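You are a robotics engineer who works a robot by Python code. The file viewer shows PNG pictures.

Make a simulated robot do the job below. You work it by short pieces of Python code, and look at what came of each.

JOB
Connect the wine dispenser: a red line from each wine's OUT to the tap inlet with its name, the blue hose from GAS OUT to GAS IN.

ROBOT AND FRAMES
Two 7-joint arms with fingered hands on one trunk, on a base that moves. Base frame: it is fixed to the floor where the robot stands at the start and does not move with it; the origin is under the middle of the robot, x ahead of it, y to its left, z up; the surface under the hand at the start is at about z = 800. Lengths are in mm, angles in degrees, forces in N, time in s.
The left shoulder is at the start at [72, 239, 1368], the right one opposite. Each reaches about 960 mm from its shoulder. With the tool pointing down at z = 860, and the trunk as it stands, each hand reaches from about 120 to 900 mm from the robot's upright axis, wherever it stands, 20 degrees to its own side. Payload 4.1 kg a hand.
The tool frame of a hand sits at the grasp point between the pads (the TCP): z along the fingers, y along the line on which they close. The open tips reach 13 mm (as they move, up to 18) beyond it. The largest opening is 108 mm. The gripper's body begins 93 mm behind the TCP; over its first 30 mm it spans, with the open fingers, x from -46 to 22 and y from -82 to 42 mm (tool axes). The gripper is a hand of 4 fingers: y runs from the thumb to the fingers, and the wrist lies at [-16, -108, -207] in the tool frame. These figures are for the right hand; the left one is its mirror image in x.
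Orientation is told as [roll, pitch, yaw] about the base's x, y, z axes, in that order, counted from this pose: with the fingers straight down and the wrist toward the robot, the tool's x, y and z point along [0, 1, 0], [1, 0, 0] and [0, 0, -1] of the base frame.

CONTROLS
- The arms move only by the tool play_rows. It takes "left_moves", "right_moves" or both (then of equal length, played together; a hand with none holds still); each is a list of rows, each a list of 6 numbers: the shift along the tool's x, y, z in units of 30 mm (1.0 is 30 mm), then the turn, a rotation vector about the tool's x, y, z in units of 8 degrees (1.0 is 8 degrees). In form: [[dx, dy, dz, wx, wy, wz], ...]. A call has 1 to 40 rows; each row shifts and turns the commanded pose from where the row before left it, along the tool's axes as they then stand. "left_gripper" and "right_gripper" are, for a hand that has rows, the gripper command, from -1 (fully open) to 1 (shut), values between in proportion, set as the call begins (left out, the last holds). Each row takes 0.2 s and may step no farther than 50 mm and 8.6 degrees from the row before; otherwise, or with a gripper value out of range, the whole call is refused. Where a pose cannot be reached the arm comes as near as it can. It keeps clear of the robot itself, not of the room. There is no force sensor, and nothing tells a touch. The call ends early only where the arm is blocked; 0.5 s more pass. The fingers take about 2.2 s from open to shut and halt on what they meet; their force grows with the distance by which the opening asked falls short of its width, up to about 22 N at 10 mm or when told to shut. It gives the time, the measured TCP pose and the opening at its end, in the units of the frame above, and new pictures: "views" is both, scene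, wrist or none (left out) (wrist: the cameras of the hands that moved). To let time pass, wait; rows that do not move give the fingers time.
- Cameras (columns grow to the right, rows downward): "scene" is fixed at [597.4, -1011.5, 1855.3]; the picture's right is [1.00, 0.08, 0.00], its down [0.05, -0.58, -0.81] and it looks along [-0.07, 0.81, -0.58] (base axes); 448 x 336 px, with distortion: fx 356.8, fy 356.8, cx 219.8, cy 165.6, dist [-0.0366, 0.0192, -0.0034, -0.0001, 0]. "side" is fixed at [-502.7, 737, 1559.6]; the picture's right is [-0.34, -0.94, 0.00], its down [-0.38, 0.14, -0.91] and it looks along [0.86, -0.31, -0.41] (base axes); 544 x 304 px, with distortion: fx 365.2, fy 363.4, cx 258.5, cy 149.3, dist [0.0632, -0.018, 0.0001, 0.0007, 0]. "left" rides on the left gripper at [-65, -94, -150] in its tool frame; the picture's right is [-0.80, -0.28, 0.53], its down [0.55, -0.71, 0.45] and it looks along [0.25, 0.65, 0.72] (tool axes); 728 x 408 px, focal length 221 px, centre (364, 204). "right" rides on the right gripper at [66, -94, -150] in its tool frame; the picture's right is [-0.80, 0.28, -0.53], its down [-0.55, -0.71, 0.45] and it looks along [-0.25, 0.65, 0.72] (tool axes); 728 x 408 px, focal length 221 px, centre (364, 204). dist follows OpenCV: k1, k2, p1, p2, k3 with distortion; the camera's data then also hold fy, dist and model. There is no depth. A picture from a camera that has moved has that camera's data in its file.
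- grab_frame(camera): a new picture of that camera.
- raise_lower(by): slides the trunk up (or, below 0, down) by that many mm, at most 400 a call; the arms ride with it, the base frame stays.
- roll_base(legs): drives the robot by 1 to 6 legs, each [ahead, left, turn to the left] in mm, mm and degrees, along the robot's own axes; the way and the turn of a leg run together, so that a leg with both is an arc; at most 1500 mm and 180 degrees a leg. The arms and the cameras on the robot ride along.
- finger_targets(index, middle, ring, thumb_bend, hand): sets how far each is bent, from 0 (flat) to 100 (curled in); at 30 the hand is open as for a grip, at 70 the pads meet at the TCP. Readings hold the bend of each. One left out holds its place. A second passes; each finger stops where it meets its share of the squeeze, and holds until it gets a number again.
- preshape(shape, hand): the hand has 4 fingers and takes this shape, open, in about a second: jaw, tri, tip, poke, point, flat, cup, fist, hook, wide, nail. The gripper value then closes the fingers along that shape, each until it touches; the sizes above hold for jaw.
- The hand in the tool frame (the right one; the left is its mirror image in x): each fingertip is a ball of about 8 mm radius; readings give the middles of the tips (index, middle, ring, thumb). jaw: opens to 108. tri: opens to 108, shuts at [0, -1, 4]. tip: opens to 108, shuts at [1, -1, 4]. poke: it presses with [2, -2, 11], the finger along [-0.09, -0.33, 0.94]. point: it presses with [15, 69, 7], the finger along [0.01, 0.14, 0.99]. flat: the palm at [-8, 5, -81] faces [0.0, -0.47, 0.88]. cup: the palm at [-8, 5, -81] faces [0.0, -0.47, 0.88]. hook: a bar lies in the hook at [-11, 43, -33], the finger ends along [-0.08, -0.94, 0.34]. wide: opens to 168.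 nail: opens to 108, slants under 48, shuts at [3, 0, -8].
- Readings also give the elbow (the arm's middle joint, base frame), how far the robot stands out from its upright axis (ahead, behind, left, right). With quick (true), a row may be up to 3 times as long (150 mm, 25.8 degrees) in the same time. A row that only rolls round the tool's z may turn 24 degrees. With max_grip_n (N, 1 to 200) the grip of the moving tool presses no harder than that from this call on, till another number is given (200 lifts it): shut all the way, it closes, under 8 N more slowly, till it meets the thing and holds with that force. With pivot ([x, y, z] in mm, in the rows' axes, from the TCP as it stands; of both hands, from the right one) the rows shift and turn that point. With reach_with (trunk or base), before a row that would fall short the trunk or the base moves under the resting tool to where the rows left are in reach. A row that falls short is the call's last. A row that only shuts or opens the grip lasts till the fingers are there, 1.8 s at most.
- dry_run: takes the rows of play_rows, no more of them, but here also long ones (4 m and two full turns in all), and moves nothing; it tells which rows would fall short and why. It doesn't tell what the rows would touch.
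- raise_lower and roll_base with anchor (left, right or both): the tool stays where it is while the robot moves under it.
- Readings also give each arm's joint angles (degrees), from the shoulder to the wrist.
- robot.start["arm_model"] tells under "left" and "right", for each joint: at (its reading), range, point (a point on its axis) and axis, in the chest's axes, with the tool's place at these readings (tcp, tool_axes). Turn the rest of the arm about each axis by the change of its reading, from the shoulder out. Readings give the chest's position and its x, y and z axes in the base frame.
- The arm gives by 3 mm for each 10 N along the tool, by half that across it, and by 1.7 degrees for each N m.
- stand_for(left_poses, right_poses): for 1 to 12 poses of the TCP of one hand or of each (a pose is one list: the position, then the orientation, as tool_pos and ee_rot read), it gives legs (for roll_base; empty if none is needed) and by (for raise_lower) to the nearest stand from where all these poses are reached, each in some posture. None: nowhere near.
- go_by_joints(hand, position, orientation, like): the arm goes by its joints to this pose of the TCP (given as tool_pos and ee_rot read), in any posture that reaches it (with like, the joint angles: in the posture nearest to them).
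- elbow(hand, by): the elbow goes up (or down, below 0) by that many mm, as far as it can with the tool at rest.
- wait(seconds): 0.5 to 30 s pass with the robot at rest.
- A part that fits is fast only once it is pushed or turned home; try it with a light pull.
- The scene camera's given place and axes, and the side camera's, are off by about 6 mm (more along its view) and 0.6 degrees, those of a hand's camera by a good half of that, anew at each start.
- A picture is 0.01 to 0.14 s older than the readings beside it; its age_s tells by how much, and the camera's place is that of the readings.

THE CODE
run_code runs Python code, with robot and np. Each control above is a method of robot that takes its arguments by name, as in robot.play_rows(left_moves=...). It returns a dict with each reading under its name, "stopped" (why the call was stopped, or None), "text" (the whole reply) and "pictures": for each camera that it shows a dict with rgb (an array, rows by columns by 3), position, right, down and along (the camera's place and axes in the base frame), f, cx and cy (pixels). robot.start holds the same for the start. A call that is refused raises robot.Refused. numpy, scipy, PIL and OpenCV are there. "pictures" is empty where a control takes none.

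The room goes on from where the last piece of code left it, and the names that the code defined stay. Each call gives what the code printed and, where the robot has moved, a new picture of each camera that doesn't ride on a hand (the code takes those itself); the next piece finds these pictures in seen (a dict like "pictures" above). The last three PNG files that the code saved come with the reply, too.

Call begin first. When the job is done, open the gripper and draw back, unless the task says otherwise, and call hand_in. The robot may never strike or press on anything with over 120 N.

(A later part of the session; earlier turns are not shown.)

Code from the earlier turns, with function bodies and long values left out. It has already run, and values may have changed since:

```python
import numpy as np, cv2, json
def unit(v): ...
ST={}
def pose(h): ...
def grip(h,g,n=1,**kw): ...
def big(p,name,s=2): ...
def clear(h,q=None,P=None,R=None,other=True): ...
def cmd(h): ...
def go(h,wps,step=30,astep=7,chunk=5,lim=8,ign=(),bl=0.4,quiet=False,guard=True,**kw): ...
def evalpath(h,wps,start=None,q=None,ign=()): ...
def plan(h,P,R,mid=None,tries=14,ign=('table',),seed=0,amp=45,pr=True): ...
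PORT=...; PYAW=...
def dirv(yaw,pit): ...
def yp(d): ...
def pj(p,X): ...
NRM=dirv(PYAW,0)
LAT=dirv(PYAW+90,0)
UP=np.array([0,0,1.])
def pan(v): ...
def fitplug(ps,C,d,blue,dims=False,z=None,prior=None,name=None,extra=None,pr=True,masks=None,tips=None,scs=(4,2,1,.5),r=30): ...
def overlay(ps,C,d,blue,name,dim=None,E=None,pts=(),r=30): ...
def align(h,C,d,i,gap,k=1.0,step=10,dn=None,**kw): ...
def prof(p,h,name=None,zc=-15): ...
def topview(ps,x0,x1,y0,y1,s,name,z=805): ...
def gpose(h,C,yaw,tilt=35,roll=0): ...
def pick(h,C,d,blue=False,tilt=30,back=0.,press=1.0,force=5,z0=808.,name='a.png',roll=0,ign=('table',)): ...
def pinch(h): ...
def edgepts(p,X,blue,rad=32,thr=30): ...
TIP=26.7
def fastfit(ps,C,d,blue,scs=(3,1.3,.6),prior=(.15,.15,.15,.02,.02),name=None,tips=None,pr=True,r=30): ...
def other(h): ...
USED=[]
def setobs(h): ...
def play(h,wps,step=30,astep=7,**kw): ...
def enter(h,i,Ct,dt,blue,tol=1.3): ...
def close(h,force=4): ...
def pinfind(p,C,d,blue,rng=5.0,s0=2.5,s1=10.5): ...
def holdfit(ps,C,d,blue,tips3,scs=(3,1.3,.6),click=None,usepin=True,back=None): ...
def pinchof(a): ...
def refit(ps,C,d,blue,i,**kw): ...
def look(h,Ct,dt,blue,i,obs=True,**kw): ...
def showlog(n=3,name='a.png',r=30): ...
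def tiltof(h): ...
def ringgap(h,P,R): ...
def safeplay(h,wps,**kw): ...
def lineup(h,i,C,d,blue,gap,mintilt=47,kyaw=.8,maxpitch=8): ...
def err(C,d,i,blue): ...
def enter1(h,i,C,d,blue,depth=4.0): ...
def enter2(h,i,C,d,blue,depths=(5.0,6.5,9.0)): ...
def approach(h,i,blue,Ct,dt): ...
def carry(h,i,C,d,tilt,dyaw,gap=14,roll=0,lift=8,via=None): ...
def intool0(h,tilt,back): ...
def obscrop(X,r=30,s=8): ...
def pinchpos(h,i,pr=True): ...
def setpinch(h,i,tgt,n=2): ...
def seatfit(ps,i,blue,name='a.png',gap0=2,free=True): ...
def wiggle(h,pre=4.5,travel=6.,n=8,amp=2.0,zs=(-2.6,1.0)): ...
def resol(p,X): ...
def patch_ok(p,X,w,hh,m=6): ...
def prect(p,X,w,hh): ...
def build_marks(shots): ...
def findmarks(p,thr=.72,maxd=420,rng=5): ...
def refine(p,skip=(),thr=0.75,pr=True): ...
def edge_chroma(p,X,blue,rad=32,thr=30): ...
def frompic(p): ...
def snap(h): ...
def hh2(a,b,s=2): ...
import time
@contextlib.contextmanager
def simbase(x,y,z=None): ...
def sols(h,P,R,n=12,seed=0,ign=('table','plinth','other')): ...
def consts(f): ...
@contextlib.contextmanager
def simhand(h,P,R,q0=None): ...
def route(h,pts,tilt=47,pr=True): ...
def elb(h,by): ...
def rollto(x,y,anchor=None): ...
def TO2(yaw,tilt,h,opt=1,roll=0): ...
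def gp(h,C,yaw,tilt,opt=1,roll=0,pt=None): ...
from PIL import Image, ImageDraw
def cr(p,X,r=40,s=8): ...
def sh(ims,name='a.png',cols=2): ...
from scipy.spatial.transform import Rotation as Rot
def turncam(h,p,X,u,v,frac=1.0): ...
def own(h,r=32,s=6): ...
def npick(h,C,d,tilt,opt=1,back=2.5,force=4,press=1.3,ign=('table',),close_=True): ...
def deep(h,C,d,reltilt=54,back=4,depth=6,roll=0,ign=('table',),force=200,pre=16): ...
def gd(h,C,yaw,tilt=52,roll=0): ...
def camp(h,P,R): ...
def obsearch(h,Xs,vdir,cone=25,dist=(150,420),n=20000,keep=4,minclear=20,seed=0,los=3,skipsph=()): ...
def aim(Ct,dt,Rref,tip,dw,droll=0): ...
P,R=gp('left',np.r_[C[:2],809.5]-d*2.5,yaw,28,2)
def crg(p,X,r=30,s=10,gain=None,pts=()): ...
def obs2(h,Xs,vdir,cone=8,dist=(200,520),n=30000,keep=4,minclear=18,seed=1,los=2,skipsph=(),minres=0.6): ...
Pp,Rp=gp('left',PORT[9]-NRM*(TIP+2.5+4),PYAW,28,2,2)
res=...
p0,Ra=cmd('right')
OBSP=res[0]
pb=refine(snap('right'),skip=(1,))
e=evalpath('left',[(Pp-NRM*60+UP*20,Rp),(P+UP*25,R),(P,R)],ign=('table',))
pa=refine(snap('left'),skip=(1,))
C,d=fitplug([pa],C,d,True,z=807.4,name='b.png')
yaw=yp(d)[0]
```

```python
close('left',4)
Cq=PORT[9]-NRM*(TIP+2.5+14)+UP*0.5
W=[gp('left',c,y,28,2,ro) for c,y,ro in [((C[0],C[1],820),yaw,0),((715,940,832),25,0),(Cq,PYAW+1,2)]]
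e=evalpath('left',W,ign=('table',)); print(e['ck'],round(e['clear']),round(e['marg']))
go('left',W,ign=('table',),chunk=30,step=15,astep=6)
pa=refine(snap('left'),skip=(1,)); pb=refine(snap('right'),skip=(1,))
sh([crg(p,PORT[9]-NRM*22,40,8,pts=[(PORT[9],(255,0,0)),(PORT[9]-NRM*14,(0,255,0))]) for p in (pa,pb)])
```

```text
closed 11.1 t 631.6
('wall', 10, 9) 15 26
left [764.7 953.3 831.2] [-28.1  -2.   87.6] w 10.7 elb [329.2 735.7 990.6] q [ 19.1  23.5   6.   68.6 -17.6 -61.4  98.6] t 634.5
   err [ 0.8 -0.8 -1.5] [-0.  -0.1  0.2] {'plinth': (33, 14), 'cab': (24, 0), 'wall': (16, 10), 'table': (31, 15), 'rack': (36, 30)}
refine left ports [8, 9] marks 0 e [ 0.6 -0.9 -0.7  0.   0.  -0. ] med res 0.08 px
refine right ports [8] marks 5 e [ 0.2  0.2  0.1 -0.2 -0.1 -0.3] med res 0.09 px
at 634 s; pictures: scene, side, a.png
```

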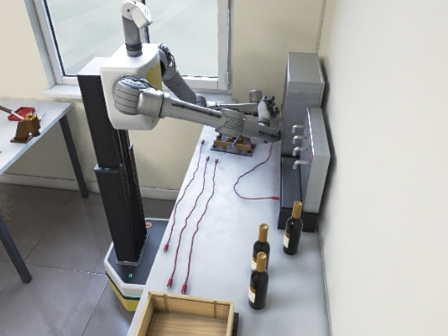

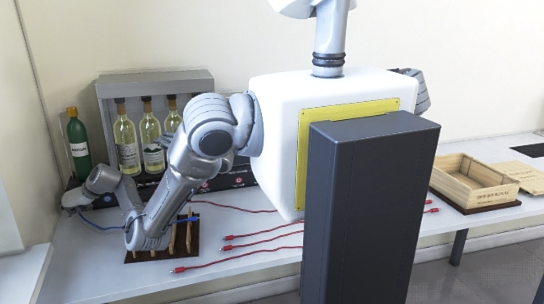

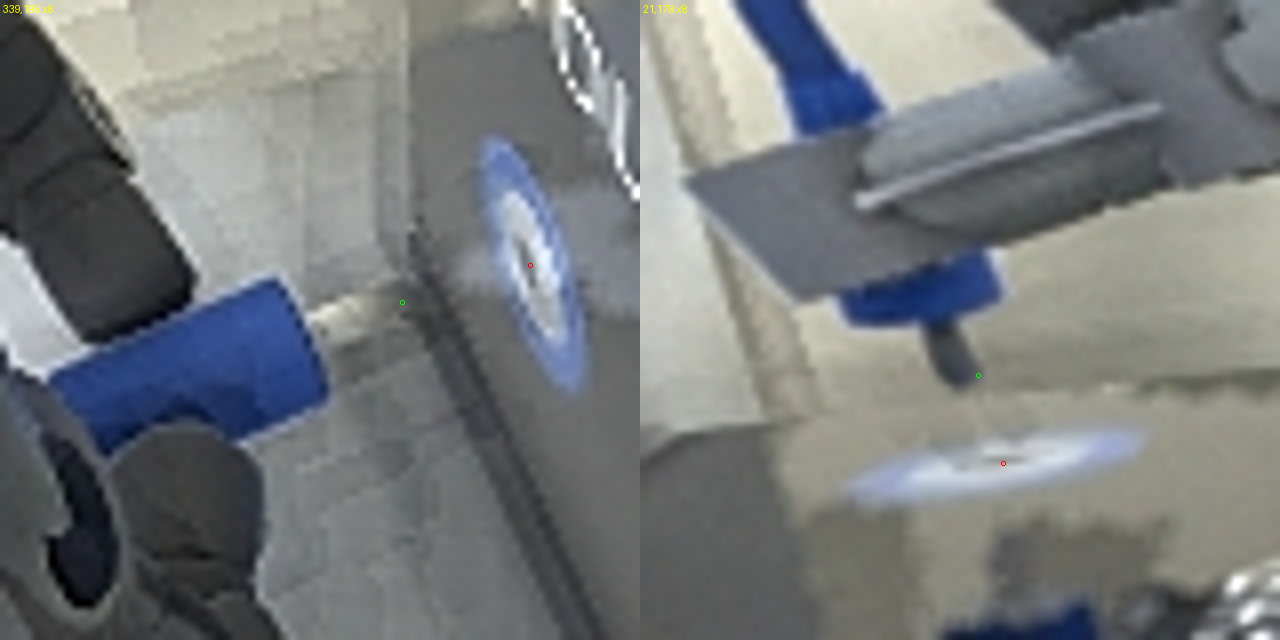

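```python
C0=PORT[9]-NRM*(TIP+12)-UP*2+LAT*1; d0=dirv(PYAW+3,5)
C,d,info=refit([pa,pb],C0,d0,True,9)
overlay([pa,pb],C,d,True,'a.png',E=info['E'],pts=[PORT[9]],r=34)
```

```text
t 634.5 w 10.7 depth -11.7 lat -0.2 up -1.8 | yaw 0.7 pitch 2.4 | off [ 3.3 -0.1 -1.4] n [11, 0] [0.1, None] ax 0.4 pin (30, 11)
at 634 s; pictures: a.png
```

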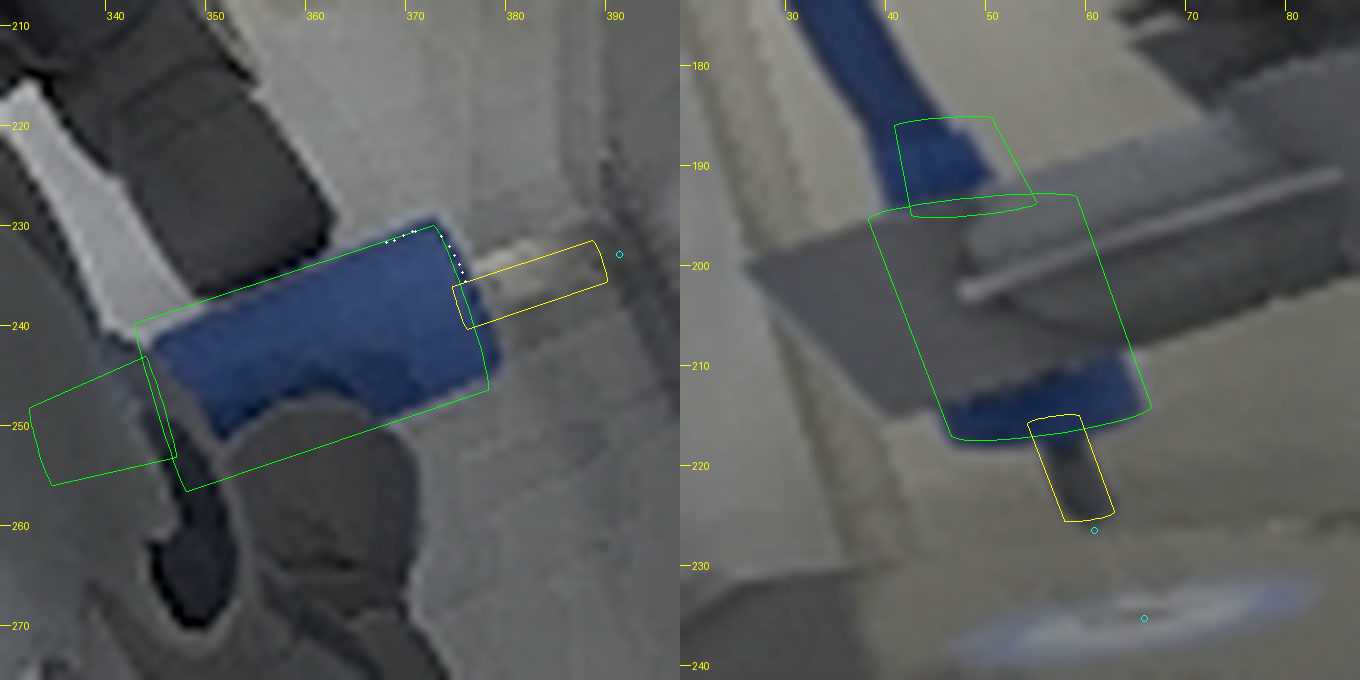

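```python
import cv2
from scipy.optimize import least_squares
def prj(p,X):
    t=np.atleast_2d(X)-p['position']; z=t@p['along']
    return np.c_[p['cx']+p['f']*(t@p['right'])/z, p['cy']+p['f']*(t@p['down'])/z]
print(prj(pa,PORT[9]),pj(pa,PORT[9]),prj(pb,PORT[9]),pj(pb,PORT[9]))
_an=np.linspace(0,2*np.pi,24,endpoint=False)
def ring(c,d,r):
    a=unit(np.cross(d,UP+1e-3)); b=np.cross(d,a); return c+r*(np.cos(_an)[:,None]*a+np.sin(_an)[:,None]*b)
def sil(p,C,d,s0,r0,s1,r1):
    uv=prj(p,np.r_[ring(C+d*s0,d,r0),ring(C+d*s1,d,r1)])
    return uv[cv2.convexHull(uv.astype(np.float32),returnPoints=False).ravel()]
def sdp(Q,H):
    A=H; B=np.roll(H,-1,0); E_=B-A; L2=(E_**2).sum(1)+1e-12
    D_=Q[:,None]-A[None]; t=np.clip((D_*E_).sum(2)/L2,0,1); dist=np.linalg.norm(D_-t[...,None]*E_,axis=2).min(1)
    cr_=E_[None,:,0]*D_[...,1]-E_[None,:,1]*D_[...,0]; ins=(cr_>=0).all(1)|(cr_<=0).all(1)
    return np.where(ins,-dist,dist)
def chroma(rgb,blue):
    a=rgb.astype(np.float32); return a[...,2]-(a[...,0]+a[...,1])/2 if blue else a[...,0]-(a[...,1]+a[...,2])/2
def edges(p,C,d,blue,pad=7,frac=0.42):
    H=sil(p,C,d,-23,7,12.8,7); x0,y0=np.floor(H.min(0)-pad).astype(int); x1,y1=np.ceil(H.max(0)+pad).astype(int)
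    x0=max(x0,0);y0=max(y0,0); c=chroma(p['rgb'][y0:y1,x0:x1],blue)
    hi=np.percentile(c,92); lo=np.percentile(c,30); hi=np.median(c[c>(hi+lo)/2]); k=6
    U=cv2.resize(c,None,fx=k,fy=k,interpolation=cv2.INTER_CUBIC)
    cs,_=cv2.findContours((U>lo+(hi-lo)*frac).astype(np.uint8),cv2.RETR_EXTERNAL,cv2.CHAIN_APPROX_NONE)
    Q=np.concatenate([q[::5,0] for q in cs if len(q)>60] or [np.zeros((0,2))]).astype(float)
    Q=Q[(Q[:,0]>1)&(Q[:,1]>1)&(Q[:,0]<U.shape[1]-2)&(Q[:,1]<U.shape[0]-2)]
    return (Q+0.5)/k-0.5+[x0,y0]
def sdplug(p,Q,C,d):
    return np.minimum(sdp(Q,sil(p,C,d,-12.8,6.9,12.8,6.9)),sdp(Q,sil(p,C,d,-22.8,3.4,-12.8,4.3)))
def fit2(ps,C,d,blue,hand=None,scs=(3,1.5,0.7,0.45),clicks=(),z=None,pw=1.0):
    x=np.r_[C,yp(d),np.zeros(len(ps))]; x0=x.copy()
    E=[edges(p,C,d,blue) for p in ps]
    for it,sc in enumerate(scs):
        Cx,dx=x[:3],dirv(*x[3:5]); S=[]
        if it==2: E=[edges(p,Cx,dx,blue) for p in ps]
        for p,Q in zip(ps,E):
            s=sdplug(p,Q,Cx,dx) if len(Q) else np.zeros(0)
            a=prj(p,np.array([Cx-dx*21,Cx])); u=a[1]-a[0]
            keep=(np.abs(s)<sc*2.2)&(((Q-a[0])@u>0)|(np.linalg.norm(u)<12)) if len(Q) else np.zeros(0,bool)
            S.append(Q[keep])
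        def f(x):
            Cx,dx=x[:3],dirv(*x[3:5]); r=[]
            for k,(p,Q) in enumerate(zip(ps,S)):
                if len(Q): s=sdplug(p,Q,Cx,dx)-x[5+k]; r.append(np.sign(s)*sc*np.sqrt(np.log1p((s/sc)**2))*0.6/0.3)
            r.append(x[5:]/0.25); r.append((x[:3]-x0[:3])/8); r.append((x[3:5]-x0[3:5])/15)
            if hand is not None:
                mid,ax=hand; v=Cx-mid; v=v-dx*(v@dx); r.append([pw*(v@ax)/0.8,pw*(dx@ax)/0.07])
            if z is not None: r.append([(Cx[2]-z)/0.3,x[4]/2])
            for k,s_,u,v in clicks: r.append((prj(ps[k],Cx+dx*s_)[0]-[u,v])/0.15)
            return np.concatenate([np.ravel(a) for a in r])
        x=least_squares(f,x,x_scale=np.r_[1,1,1,3,3,np.ones(len(ps))*0.3],max_nfev=15,ftol=1e-4).x
    return x[:3],dirv(*x[3:5]),dict(E=S,n=[len(q) for q in S],dil=x[5:].round(2))
def handof(h,a):
    T=np.array(ST[h+'_fingertips']); mid=a['P']+a['R']@((T[0]+T[3])/2); return mid,a['R']@unit(T[0]-T[3])
def ovl(ps,C,d,blue,E=None,pts=(),r=30,s=9,name='a.png',X=None):
    ims=[]
    for k,p in enumerate(ps):
        Xc=C+d*10 if X is None else X
        im=crg(p,Xc,r,s); u,v=np.round(prj(p,Xc)[0]).astype(int); dr=ImageDraw.Draw(im); o=np.array([u-r,v-r])-0.5
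        pr_=1.9 if blue else 3.1
        for args,col in (((-12.8,6.9,12.8,6.9),(0,255,0)),((-22.8,3.4,-12.8,4.3),(0,255,0)),((12.8,pr_,26.4,pr_),(255,255,0))):
            H=(sil(p,C,d,*args)-o)*s; dr.line([tuple(a) for a in np.r_[H,H[:1]]],fill=col)
        if E is not None:
            for q in (E[k]-o)*s: dr.ellipse([q[0]-1,q[1]-1,q[0]+1,q[1]+1],fill=(255,255,255))
        for Xi in pts:
            q=(prj(p,Xi)[0]-o)*s; dr.ellipse([q[0]-2,q[1]-2,q[0]+2,q[1]+2],outline=(255,0,255))
        ims.append(im)
    if name: sh(ims,name,len(ims))
    return ims
def rep(h,i,C,d,info,hand):
    e=pan(C+d*TIP-PORT[i]); y,pt=yp(d); v=C-hand[0]
    print('t %.1f w %.1f tip n %.1f lat %.1f up %.1f | yaw %.1f pit %.1f | off ax %.1f lat %.1f up %.1f'%(ST['t'],ST[h+'_grip_width'],*e,y-PYAW,pt,v@d,v@unit(np.cross(UP,d)),v@unit(UP-d*d[2])),info['n'],info['dil']); return e
hd=handof('left',pa)
C,d,info=fit2([pa,pb],C0,d0,True,hd); rep('left',9,C,d,info,hd)
ovl([pa,pb],C,d,True,info['E'],[PORT[9]],r=34,s=10);
```

```text
[[404.9 227.6]] [404.9 227.6] [[ 65.9 235.4]] [ 65.9 235.4]
t 634.5 w 10.7 tip n -10.8 lat 2.5 up -1.9 | yaw 5.2 pit 4.1 | off ax 3.5 lat 0.6 up -1.5 [74, 54] [0.3 0.2]
at 634 s; pictures: a.png
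```

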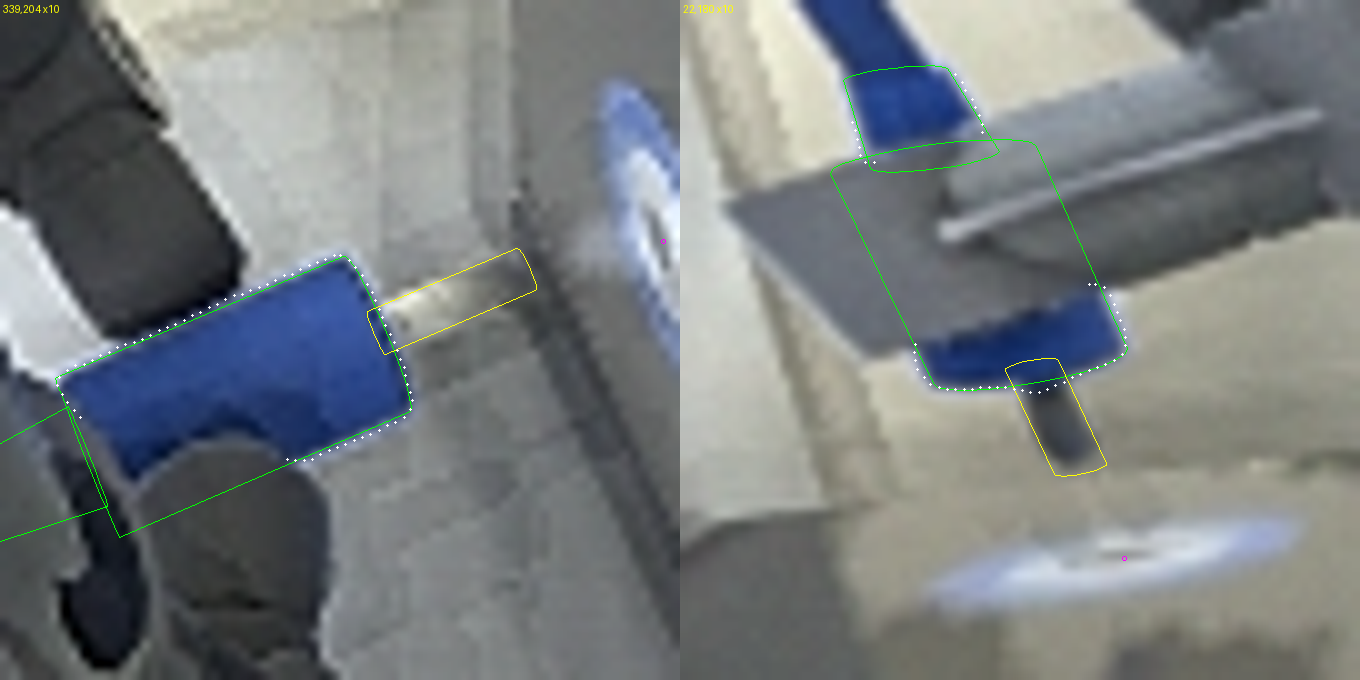

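```python
def fix(h,i,C,d,n,lat=0,up=0,kyaw=0.8,kpit=0.7,step=8,back=True):
    y,pt=yp(d); dn=dirv(y-kyaw*(y-PYAW),pt*(1-kpit))
    ax=np.cross(d,dn); Q=Rot.from_rotvec(ax).as_matrix()
    tip=C+d*TIP; tgt=PORT[i]+NRM*n+LAT*lat+UP*up
    p0,R0_=cmd(h); Pn=tgt+Q@(p0-tip); Rn=Q@R0_
    play(h,[(Pn,Rn)],step=step,astep=5)
    return tgt-dn*TIP,dn
def meas(h,i,C,d,blue,name='a.png',r=34,s=9,skip=None,**kw):
    o='left' if h=='right' else 'right'
    sk=tuple(USED)+((i,) if (C+d*TIP-PORT[i])@NRM>-7 else ()) if skip is None else skip
    a=refine(snap(h),skip=sk,pr=False); b=refine(snap(o),skip=sk,pr=False); hd=handof(h,a)
    C,d,info=fit2([a,b],C,d,blue,hd,**kw); e=rep(h,i,C,d,info,hd)
    global LAST; LAST=(a,b,ovl([a,b],C,d,blue,info['E'],[PORT[i]],r=r,s=s,name=name,X=PORT[i]-NRM*16))
    return C,d,e
C,d=fix('left',9,C,d,-4.5)
C,d,e=meas('left',9,C,d,True,skip=(1,))
```

```text
t 635.4 w 10.6 tip n -5.2 lat 0.5 up 0.6 | yaw 2.2 pit 3.0 | off ax 4.1 lat 1.0 up -2.0 [74, 51] [0.3 0.3]
at 636 s; pictures: scene, side, a.png
```

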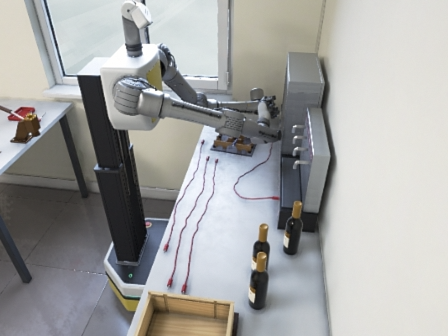

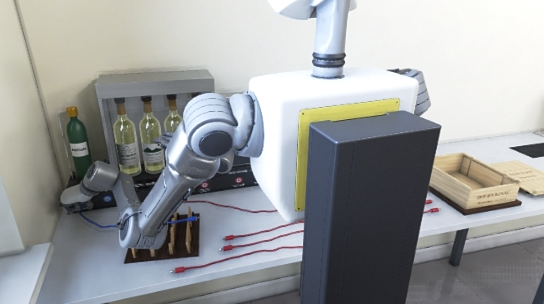

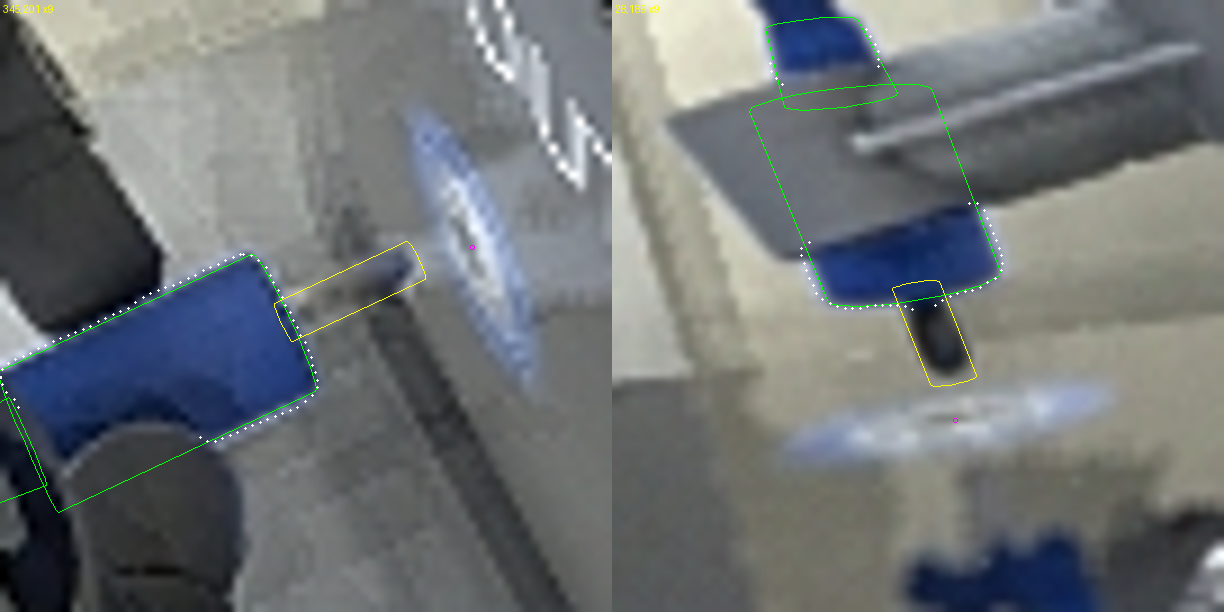

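```python
C,d=fix('left',9,C,d,5.5,lat=0,up=0.1,kyaw=0.5,kpit=0.5,step=6)
C,d,e=meas('left',9,C,d,True)
```

```text
t 636.8 w 10.4 tip n 3.8 lat 0.2 up 0.0 | yaw 2.2 pit 1.4 | off ax 3.4 lat 1.1 up -3.0 [67, 47] [0.4 0.3]
at 637 s; pictures: scene, side, a.png
```

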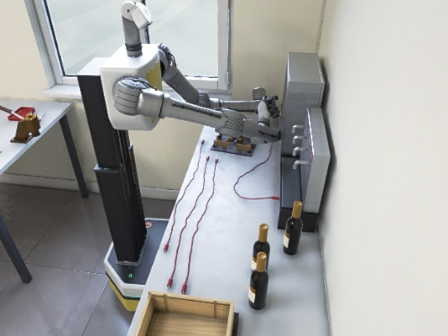

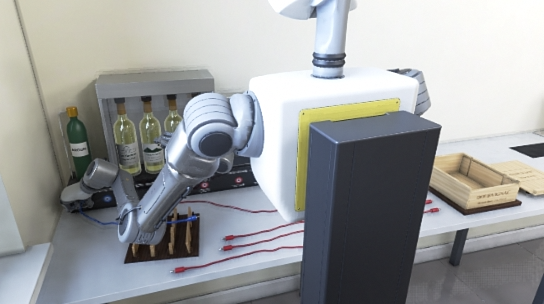

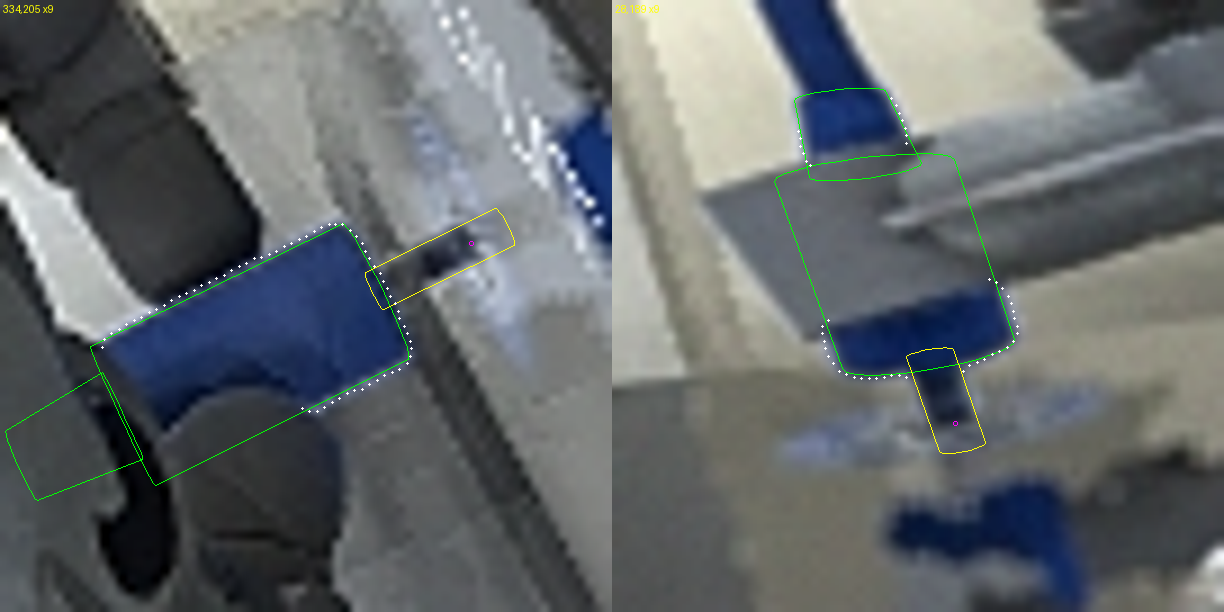

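```python
print({k:(round(v[0]),v[1]) for k,v in clear('left').items() if v[0]<40})
C,d=fix('left',9,C,d,9.0,lat=0.1,up=0.0,kyaw=0.3,kpit=0.3,step=6)
C,d,e=meas('left',9,C-NRM*1.5,d,True)
```

```text
{'plinth': (17, 14), 'cab': (7, 0), 'wall': (15, 10), 'table': (33, 14)}
t 637.5 w 10.4 tip n 11.0 lat -0.0 up 0.7 | yaw 3.0 pit 4.5 | off ax 5.3 lat -0.5 up -4.0 [42, 27] [0.2 0. ]
at 637 s; pictures: scene, side, a.png
```

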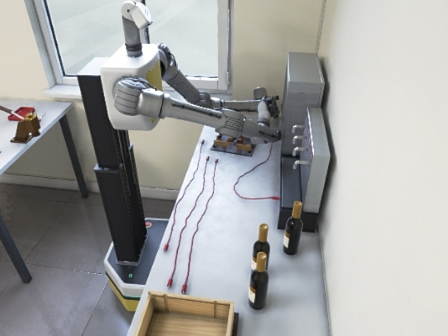

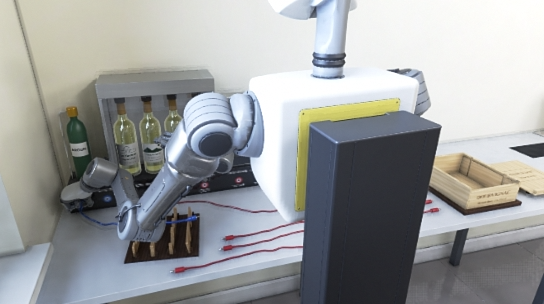

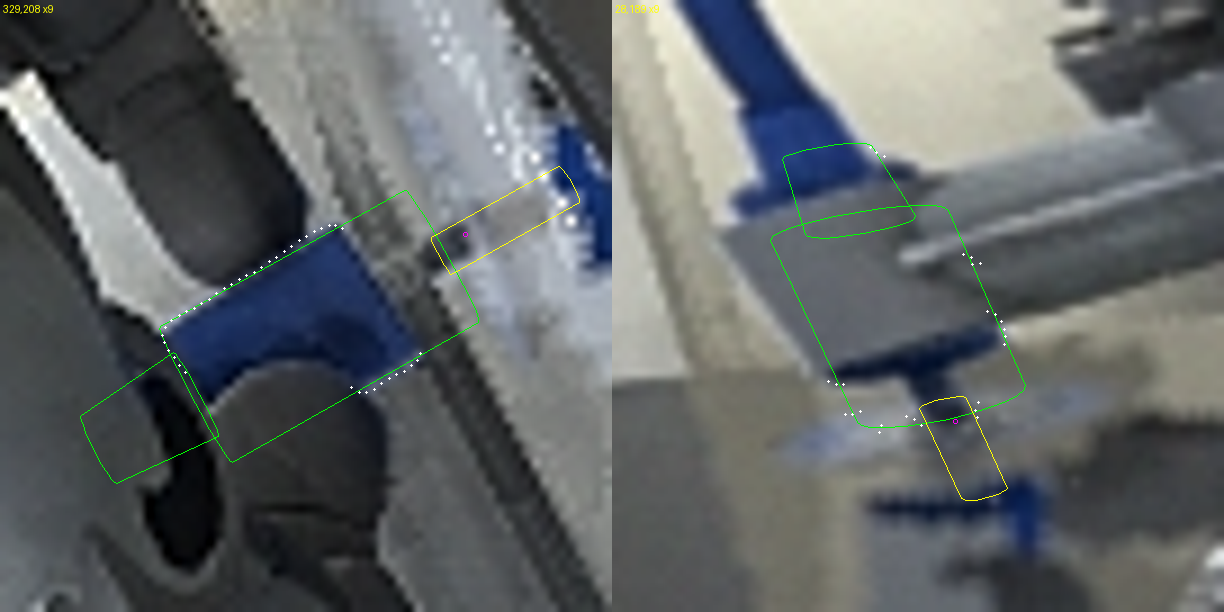

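```python
a,b,_=LAST; hd=handof('left',a)
C,d,info=fit2([a,b],PORT[9]+NRM*(3.8-TIP)-UP*2,dirv(PYAW+2,5),True,hd,scs=(1.5,1,0.7,0.45)); rep('left',9,C,d,info,hd)
ovl([a,b],C,d,True,info['E'],[PORT[9]],r=30,s=11,X=PORT[9]-NRM*14); print(ST['left_fingertips'],tiltof('left'))
```

```text
t 637.5 w 10.4 tip n 4.5 lat 0.4 up -0.2 | yaw 3.7 pit 6.3 | off ax -1.3 lat -0.0 up -5.2 [54, 57] [0.5 0.4]
[[-2.2, 13.5, -7.9], [8.4, -3.7, -57.8], [27.6, -5.7, -65.6], [-1.0, -14.7, -8.8]] 156.58247448328186
at 637 s; pictures: a.png
```

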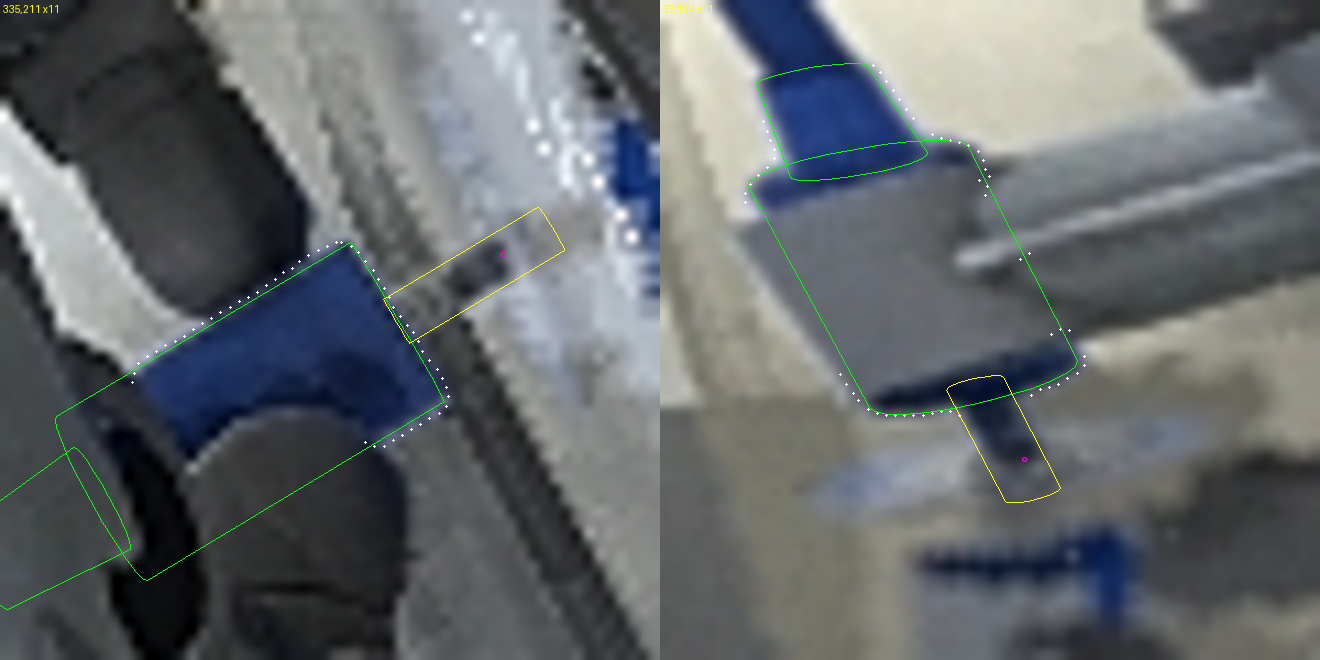

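```python
p0,Ra=cmd('left')
play('left',[(p0+UP*2.5+LAT*1.2+NRM*0.3,Ra)],step=6)
C,d,e=meas('left',9,C+UP*1,dirv(PYAW+2,3),True,scs=(1.5,1,0.7,0.45),r=30,s=10)
```

```text
t 638.2 w 10.2 tip n 4.4 lat 1.4 up 0.2 | yaw 1.4 pit 6.0 | off ax -1.5 lat 2.3 up -8.6 [46, 54] [0.5 0.3]
at 638 s; pictures: scene, side, a.png
```

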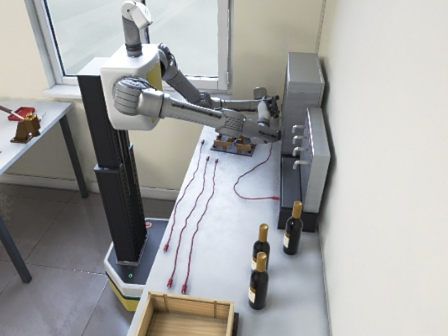

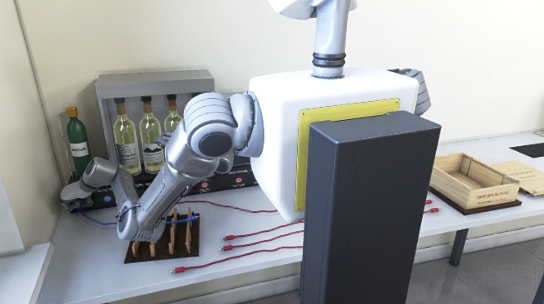

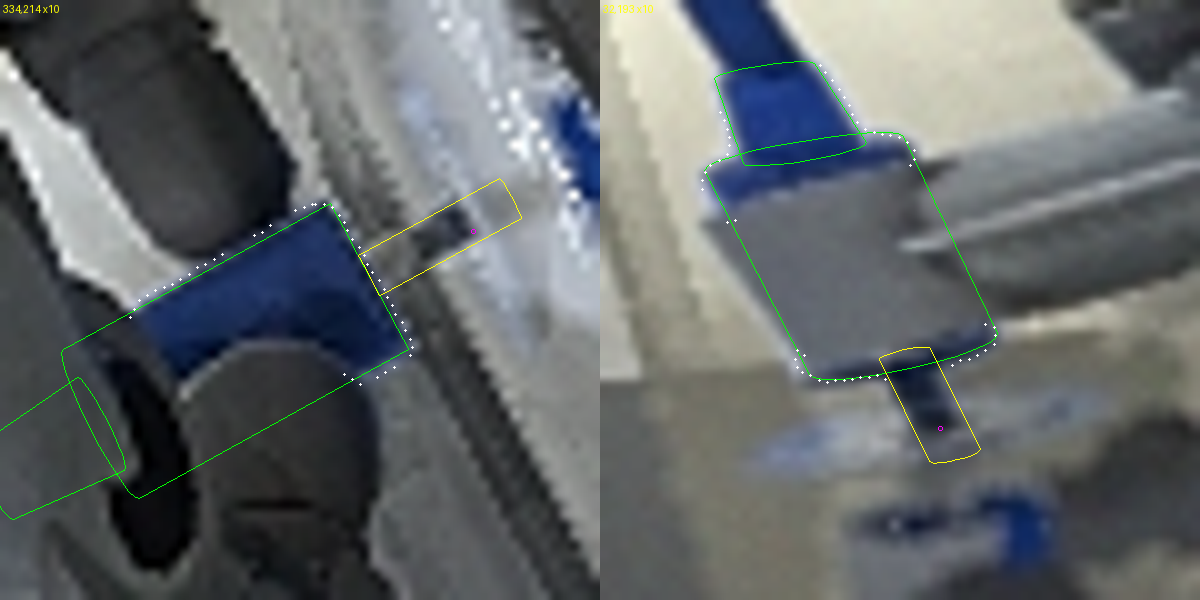

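```python
grip('left',0.55,n=2,max_grip_n=200)
C,d,e=meas('left',9,C,d,True,scs=(2,1,0.7,0.45),r=34,s=9,pw=0)
```

```text
t 639.6 w 25.1 tip n 2.5 lat -11.0 up 3.5 | yaw -27.5 pit 16.5 | off ax -2.6 lat 1.3 up -7.6 [32, 59] [0.  0.2]
at 640 s; pictures: scene, side, a.png
```

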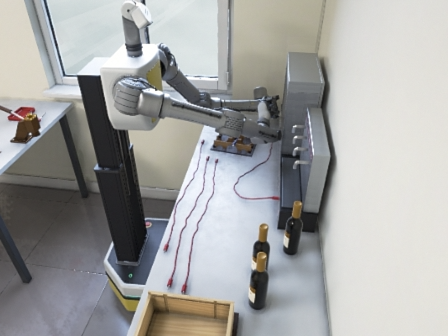

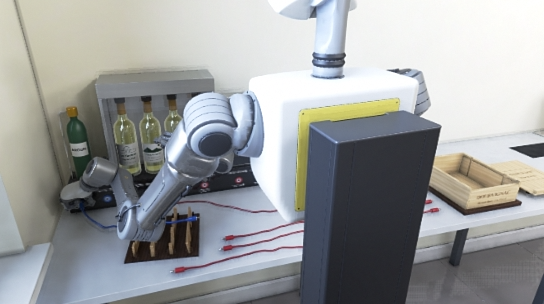

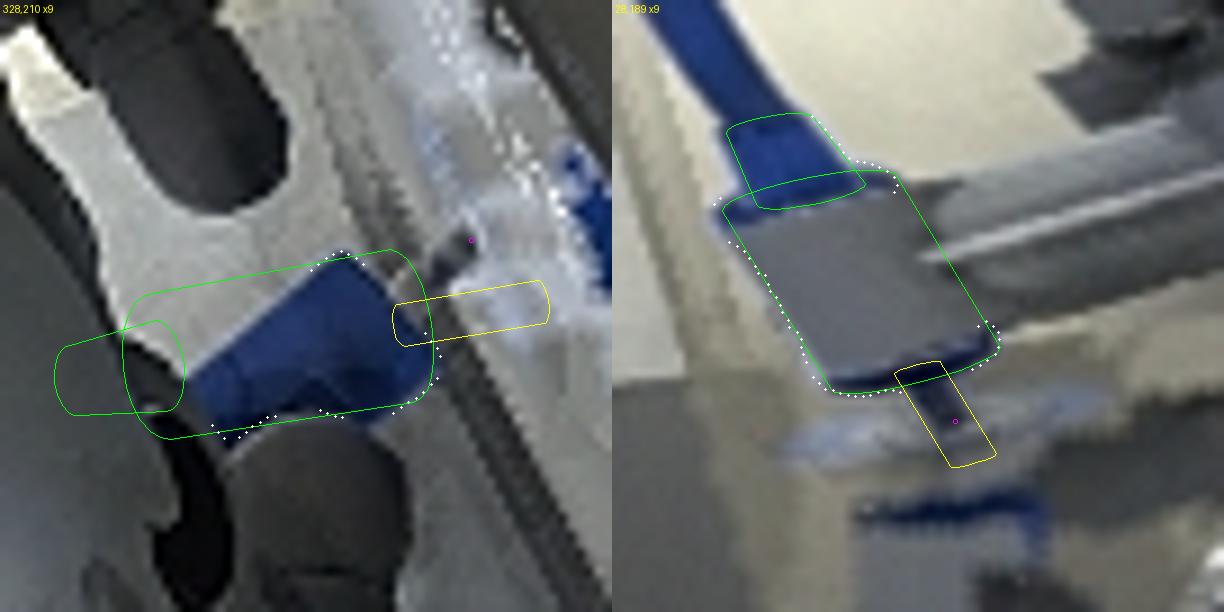

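```python
a,b,_=LAST; hd=handof('left',a)
d=dirv(PYAW+10,11); C=PORT[9]-d*(TIP-4)
uv=[prj(p,PORT[9])[0] for p in (a,b)]
C,d,info=fit2([a,b],C,d,True,None,scs=(2,1,0.7,0.45),clicks=[(0,TIP-4,*uv[0]),(1,TIP-4,*uv[1])]); 
C,d,info=fit2([a,b],C,d,True,None,scs=(0.7,0.6,0.5,0.45)); rep('left',9,C,d,info,hd)
ovl([a,b],C,d,True,info['E'],[PORT[9]],r=30,s=11,X=PORT[9]-NRM*14)
T=np.array(ST['left_fingertips'])
for k in (0,3): print(pan(a['P']+a['R']@T[k]-PORT[9]).round(1))
print(pan(C-PORT[9]).round(1), pan(a['P']-pose('left')[0]).round(1))
```

```text
t 639.6 w 25.1 tip n 3.7 lat 0.7 up 0.3 | yaw 13.9 pit 5.7 | off ax -3.4 lat -4.8 up -5.9 [54, 59] [0.5 0.2]
[-17.4  19.8   3.7]
[-23.6 -20.7   4. ]
[-22.1  -5.7  -2.4] [0.1 1.4 0.9]
at 640 s; pictures: a.png
```

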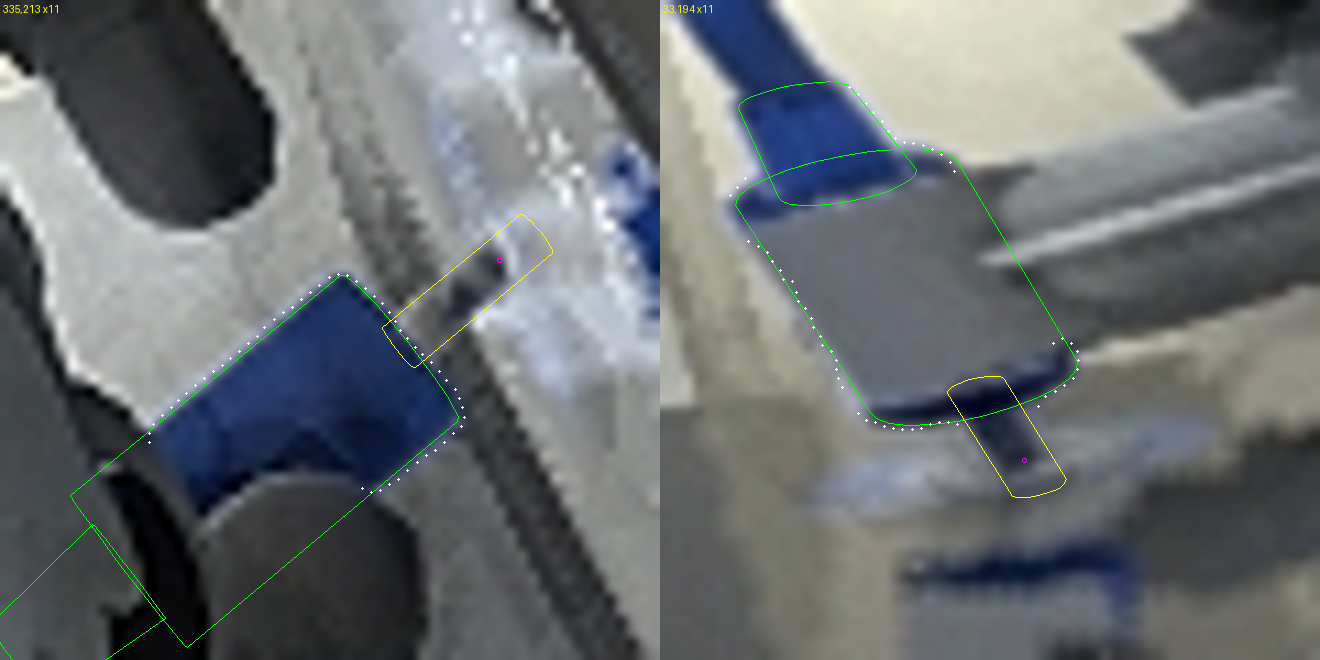

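```python
p0,Ra=cmd('left')
play('left',[(p0-UP*6.3+LAT*0.5-NRM*0.5,Ra)],step=4)
im1=crg(snap('left'),PORT[9]-NRM*14,30,7); im1b=crg(snap('right'),PORT[9]-NRM*14,30,7)
grip('left',1,n=2,max_grip_n=10)
C,d,e=meas('left',9,PORT[9]-dirv(PYAW+2,6)*(TIP-3.7),dirv(PYAW+2,6),True,scs=(2,1,0.7,0.45),r=30,s=7,name=None)
sh([im1,im1b]+LAST[2],cols=4)
```

```text
t 642.3 w 11.2 tip n 5.5 lat -6.9 up 2.3 | yaw -9.5 pit 12.2 | off ax 0.1 lat 1.9 up -2.1 [21, 46] [-0.1 -0.4]
at 642 s; pictures: scene, side, a.png
```

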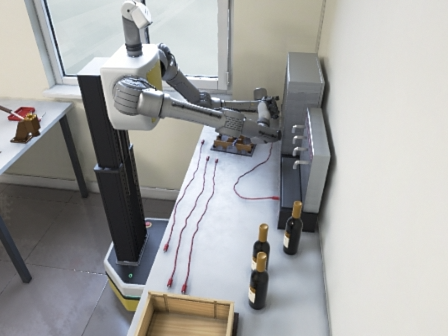

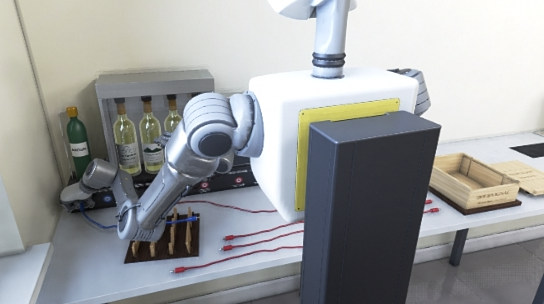

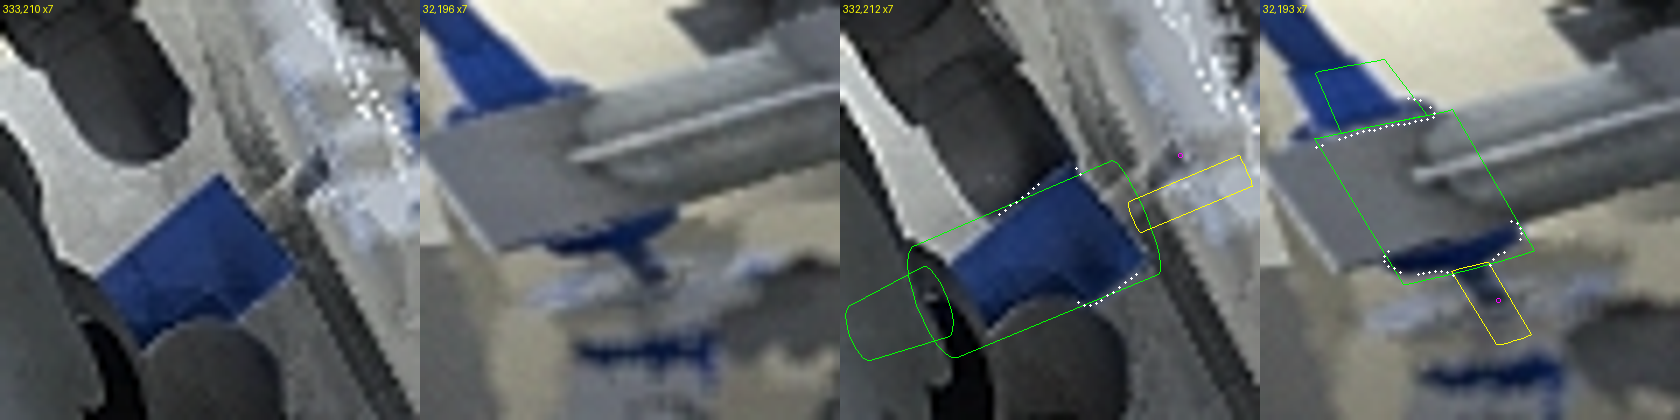

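```python
def fitin(ps,i,blue,dep=(0,15),ang=16,free=True):
    d=NRM; C=PORT[i]-d*(TIP-np.mean(dep))
    E=[edges(p,C-d*4,d,blue,pad=12) for p in ps]
    best=[]
    for dp in np.arange(dep[0],dep[1]+.1,1.0):
        for y in np.arange(-ang,ang+.1,4):
            for pt in np.arange(-8,ang+4.1,4):
                dd=dirv(PYAW+y,pt); Cc=PORT[i]-dd*(TIP-dp); sc=0
                for p,Q in zip(ps,E):
                    Q=Q[::2]; s=sdplug(p,Q,Cc,dd)-0.3; a=prj(p,np.array([Cc-dd*21,Cc+dd*13.5])); u=unit(a[1]-a[0]); 
                    ok=((Q-a[0])@u>0)
                    sc+=np.exp(-(s/0.8)**2)[ok].sum()-1.0*((s>1.5)&(s<5)&ok).sum()*0.3
                best.append((sc,dp,y,pt))
    sc,dp,y,pt=max(best); d=dirv(PYAW+y,pt); C=PORT[i]-d*(TIP-dp)
    uv=[prj(p,PORT[i])[0] for p in ps]
    C,d,info=fit2(ps,C,d,blue,None,scs=(1.0,0.7,0.6,0.45),clicks=[(k,TIP-dp,*uv[k]) for k in range(len(ps))][:0 if free else 9])
    return C,d,info
def measin(h,i,blue,new=True,name='a.png',r=30,s=10,**kw):
    global LAST
    o='left' if h=='right' else 'right'; sk=tuple(USED)+(i,)
    if new: a=refine(snap(h),skip=sk,pr=False); b=refine(snap(o),skip=sk,pr=False)
    else: a,b,_=LAST
    hd=handof(h,a); C,d,info=fitin([a,b],i,blue,**kw); e=rep(h,i,C,d,info,hd)
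    LAST=(a,b,ovl([a,b],C,d,blue,info['E'],[PORT[i]],r=r,s=s,name=name,X=PORT[i]-NRM*14)); return C,d,e
t0=time.time(); C,d,e=measin('left',9,True,new=False,dep=(0,7)); print(time.time()-t0)
```

```text
t 642.3 w 11.2 tip n 3.0 lat 1.4 up 0.3 | yaw 12.0 pit 9.8 | off ax -2.1 lat 0.7 up -2.6 [52, 51] [0.5 0.2]
3.7624588012695312
at 642 s; pictures: a.png
```

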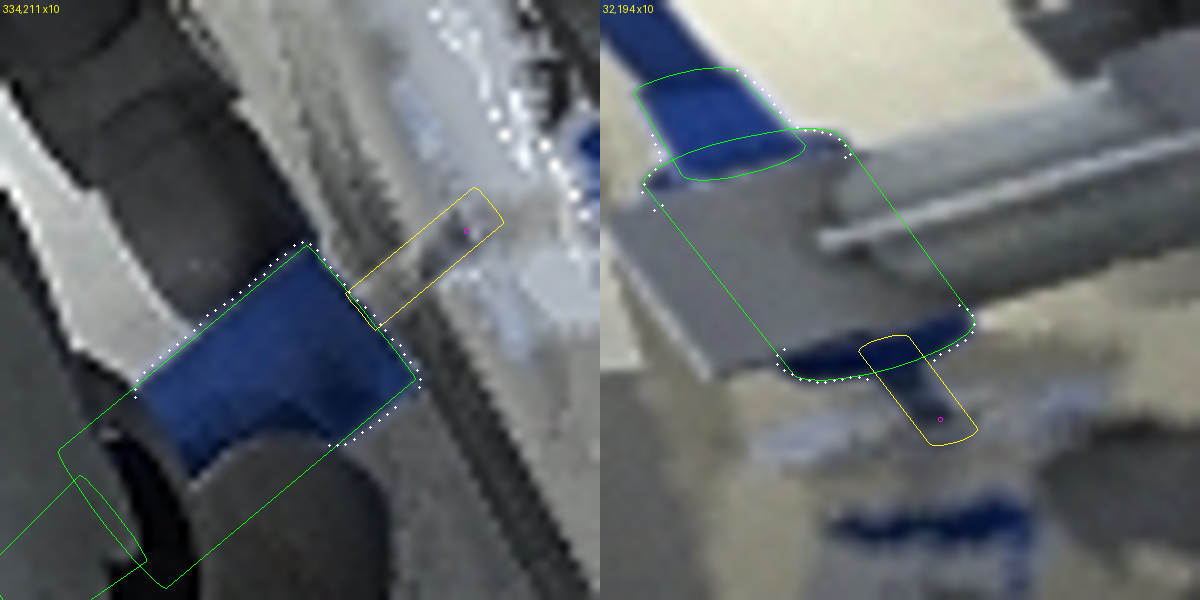

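```python
p0,Ra=cmd('left')
play('left',[(p0+UP*2.4+LAT*2.6+NRM*1.0,Ra),(p0+UP*4.6+LAT*5.0+NRM*2.2,Ra)],step=6)
C,d,e=measin('left',9,True,dep=(1,9))
```

```text
t 643.2 w 10.5 tip n 7.7 lat -0.8 up 2.8 | yaw -5.2 pit 12.2 | off ax -0.8 lat 2.3 up -6.8 [30, 40] [0.1 0.1]
at 643 s; pictures: scene, side, a.png
```

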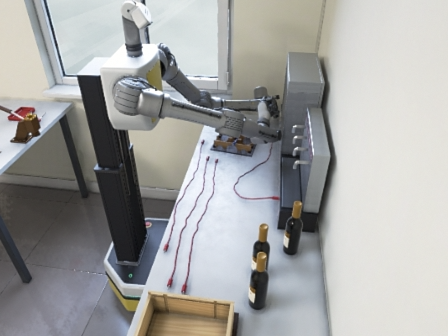

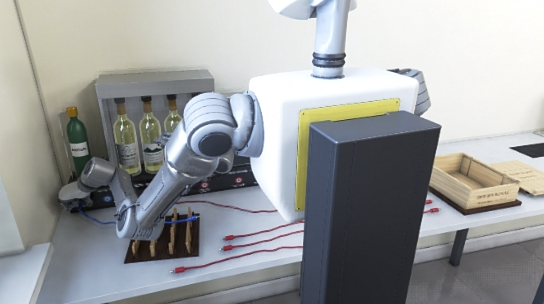

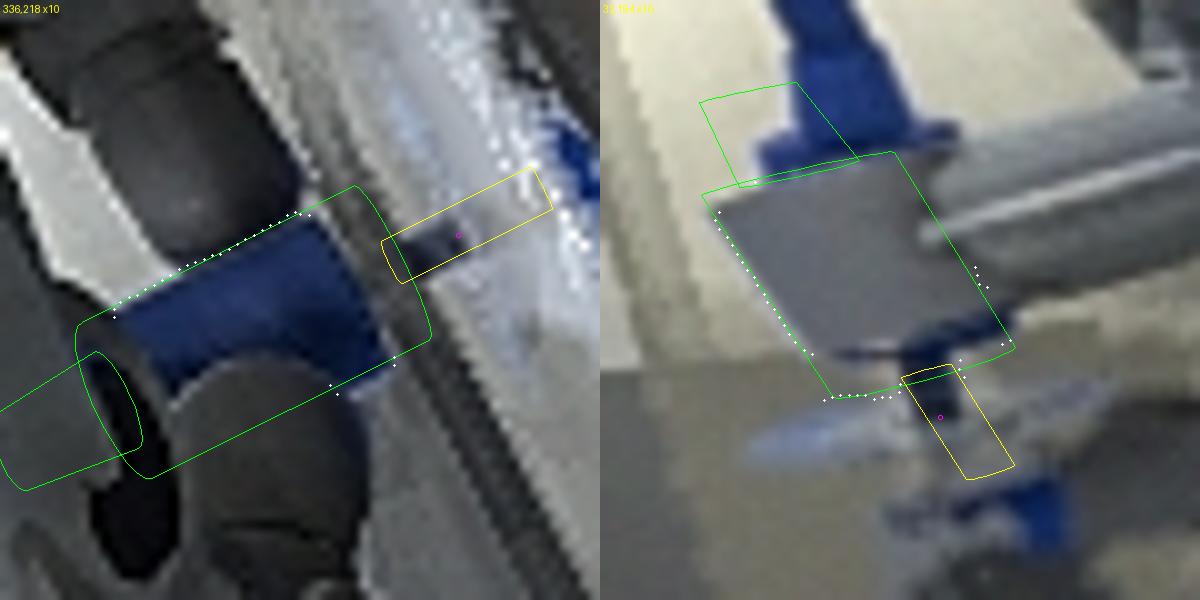

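```python
def chroma(rgb,blue):
    a=rgb.astype(np.float32); return np.maximum(a[...,2]-1.25*(a[...,0]+a[...,1])/2 if blue else a[...,0]-1.2*(a[...,1]+a[...,2])/2,-4)
def edges(p,C,d,blue,pad=7,frac=0.33):
    H=sil(p,C,d,-23,7,12.8,7); x0,y0=np.floor(H.min(0)-pad).astype(int); x1,y1=np.ceil(H.max(0)+pad).astype(int)
    x0=max(x0,0);y0=max(y0,0); c=chroma(p['rgb'][y0:y1,x0:x1],blue)
    hi=np.percentile(c,97); hi=np.median(c[c>hi*0.55]); k=6
    U=cv2.resize(c,None,fx=k,fy=k,interpolation=cv2.INTER_CUBIC)
    cs,_=cv2.findContours((U>hi*frac).astype(np.uint8),cv2.RETR_EXTERNAL,cv2.CHAIN_APPROX_NONE)
    Q=np.concatenate([q[::5,0] for q in cs if len(q)>60] or [np.zeros((0,2))]).astype(float)
    Q=Q[(Q[:,0]>1)&(Q[:,1]>1)&(Q[:,0]<U.shape[1]-2)&(Q[:,1]<U.shape[0]-2)]
    return (Q+0.5)/k-0.5+[x0,y0]
C,d,e=measin('left',9,True,new=False,dep=(1,9),ang=8)
```

```text
t 643.2 w 10.5 tip n 3.5 lat 1.2 up -0.6 | yaw 5.9 pit -1.8 | off ax -3.8 lat -0.4 up -3.8 [52, 37] [ 0.1 -0.5]
at 643 s; pictures: a.png
```

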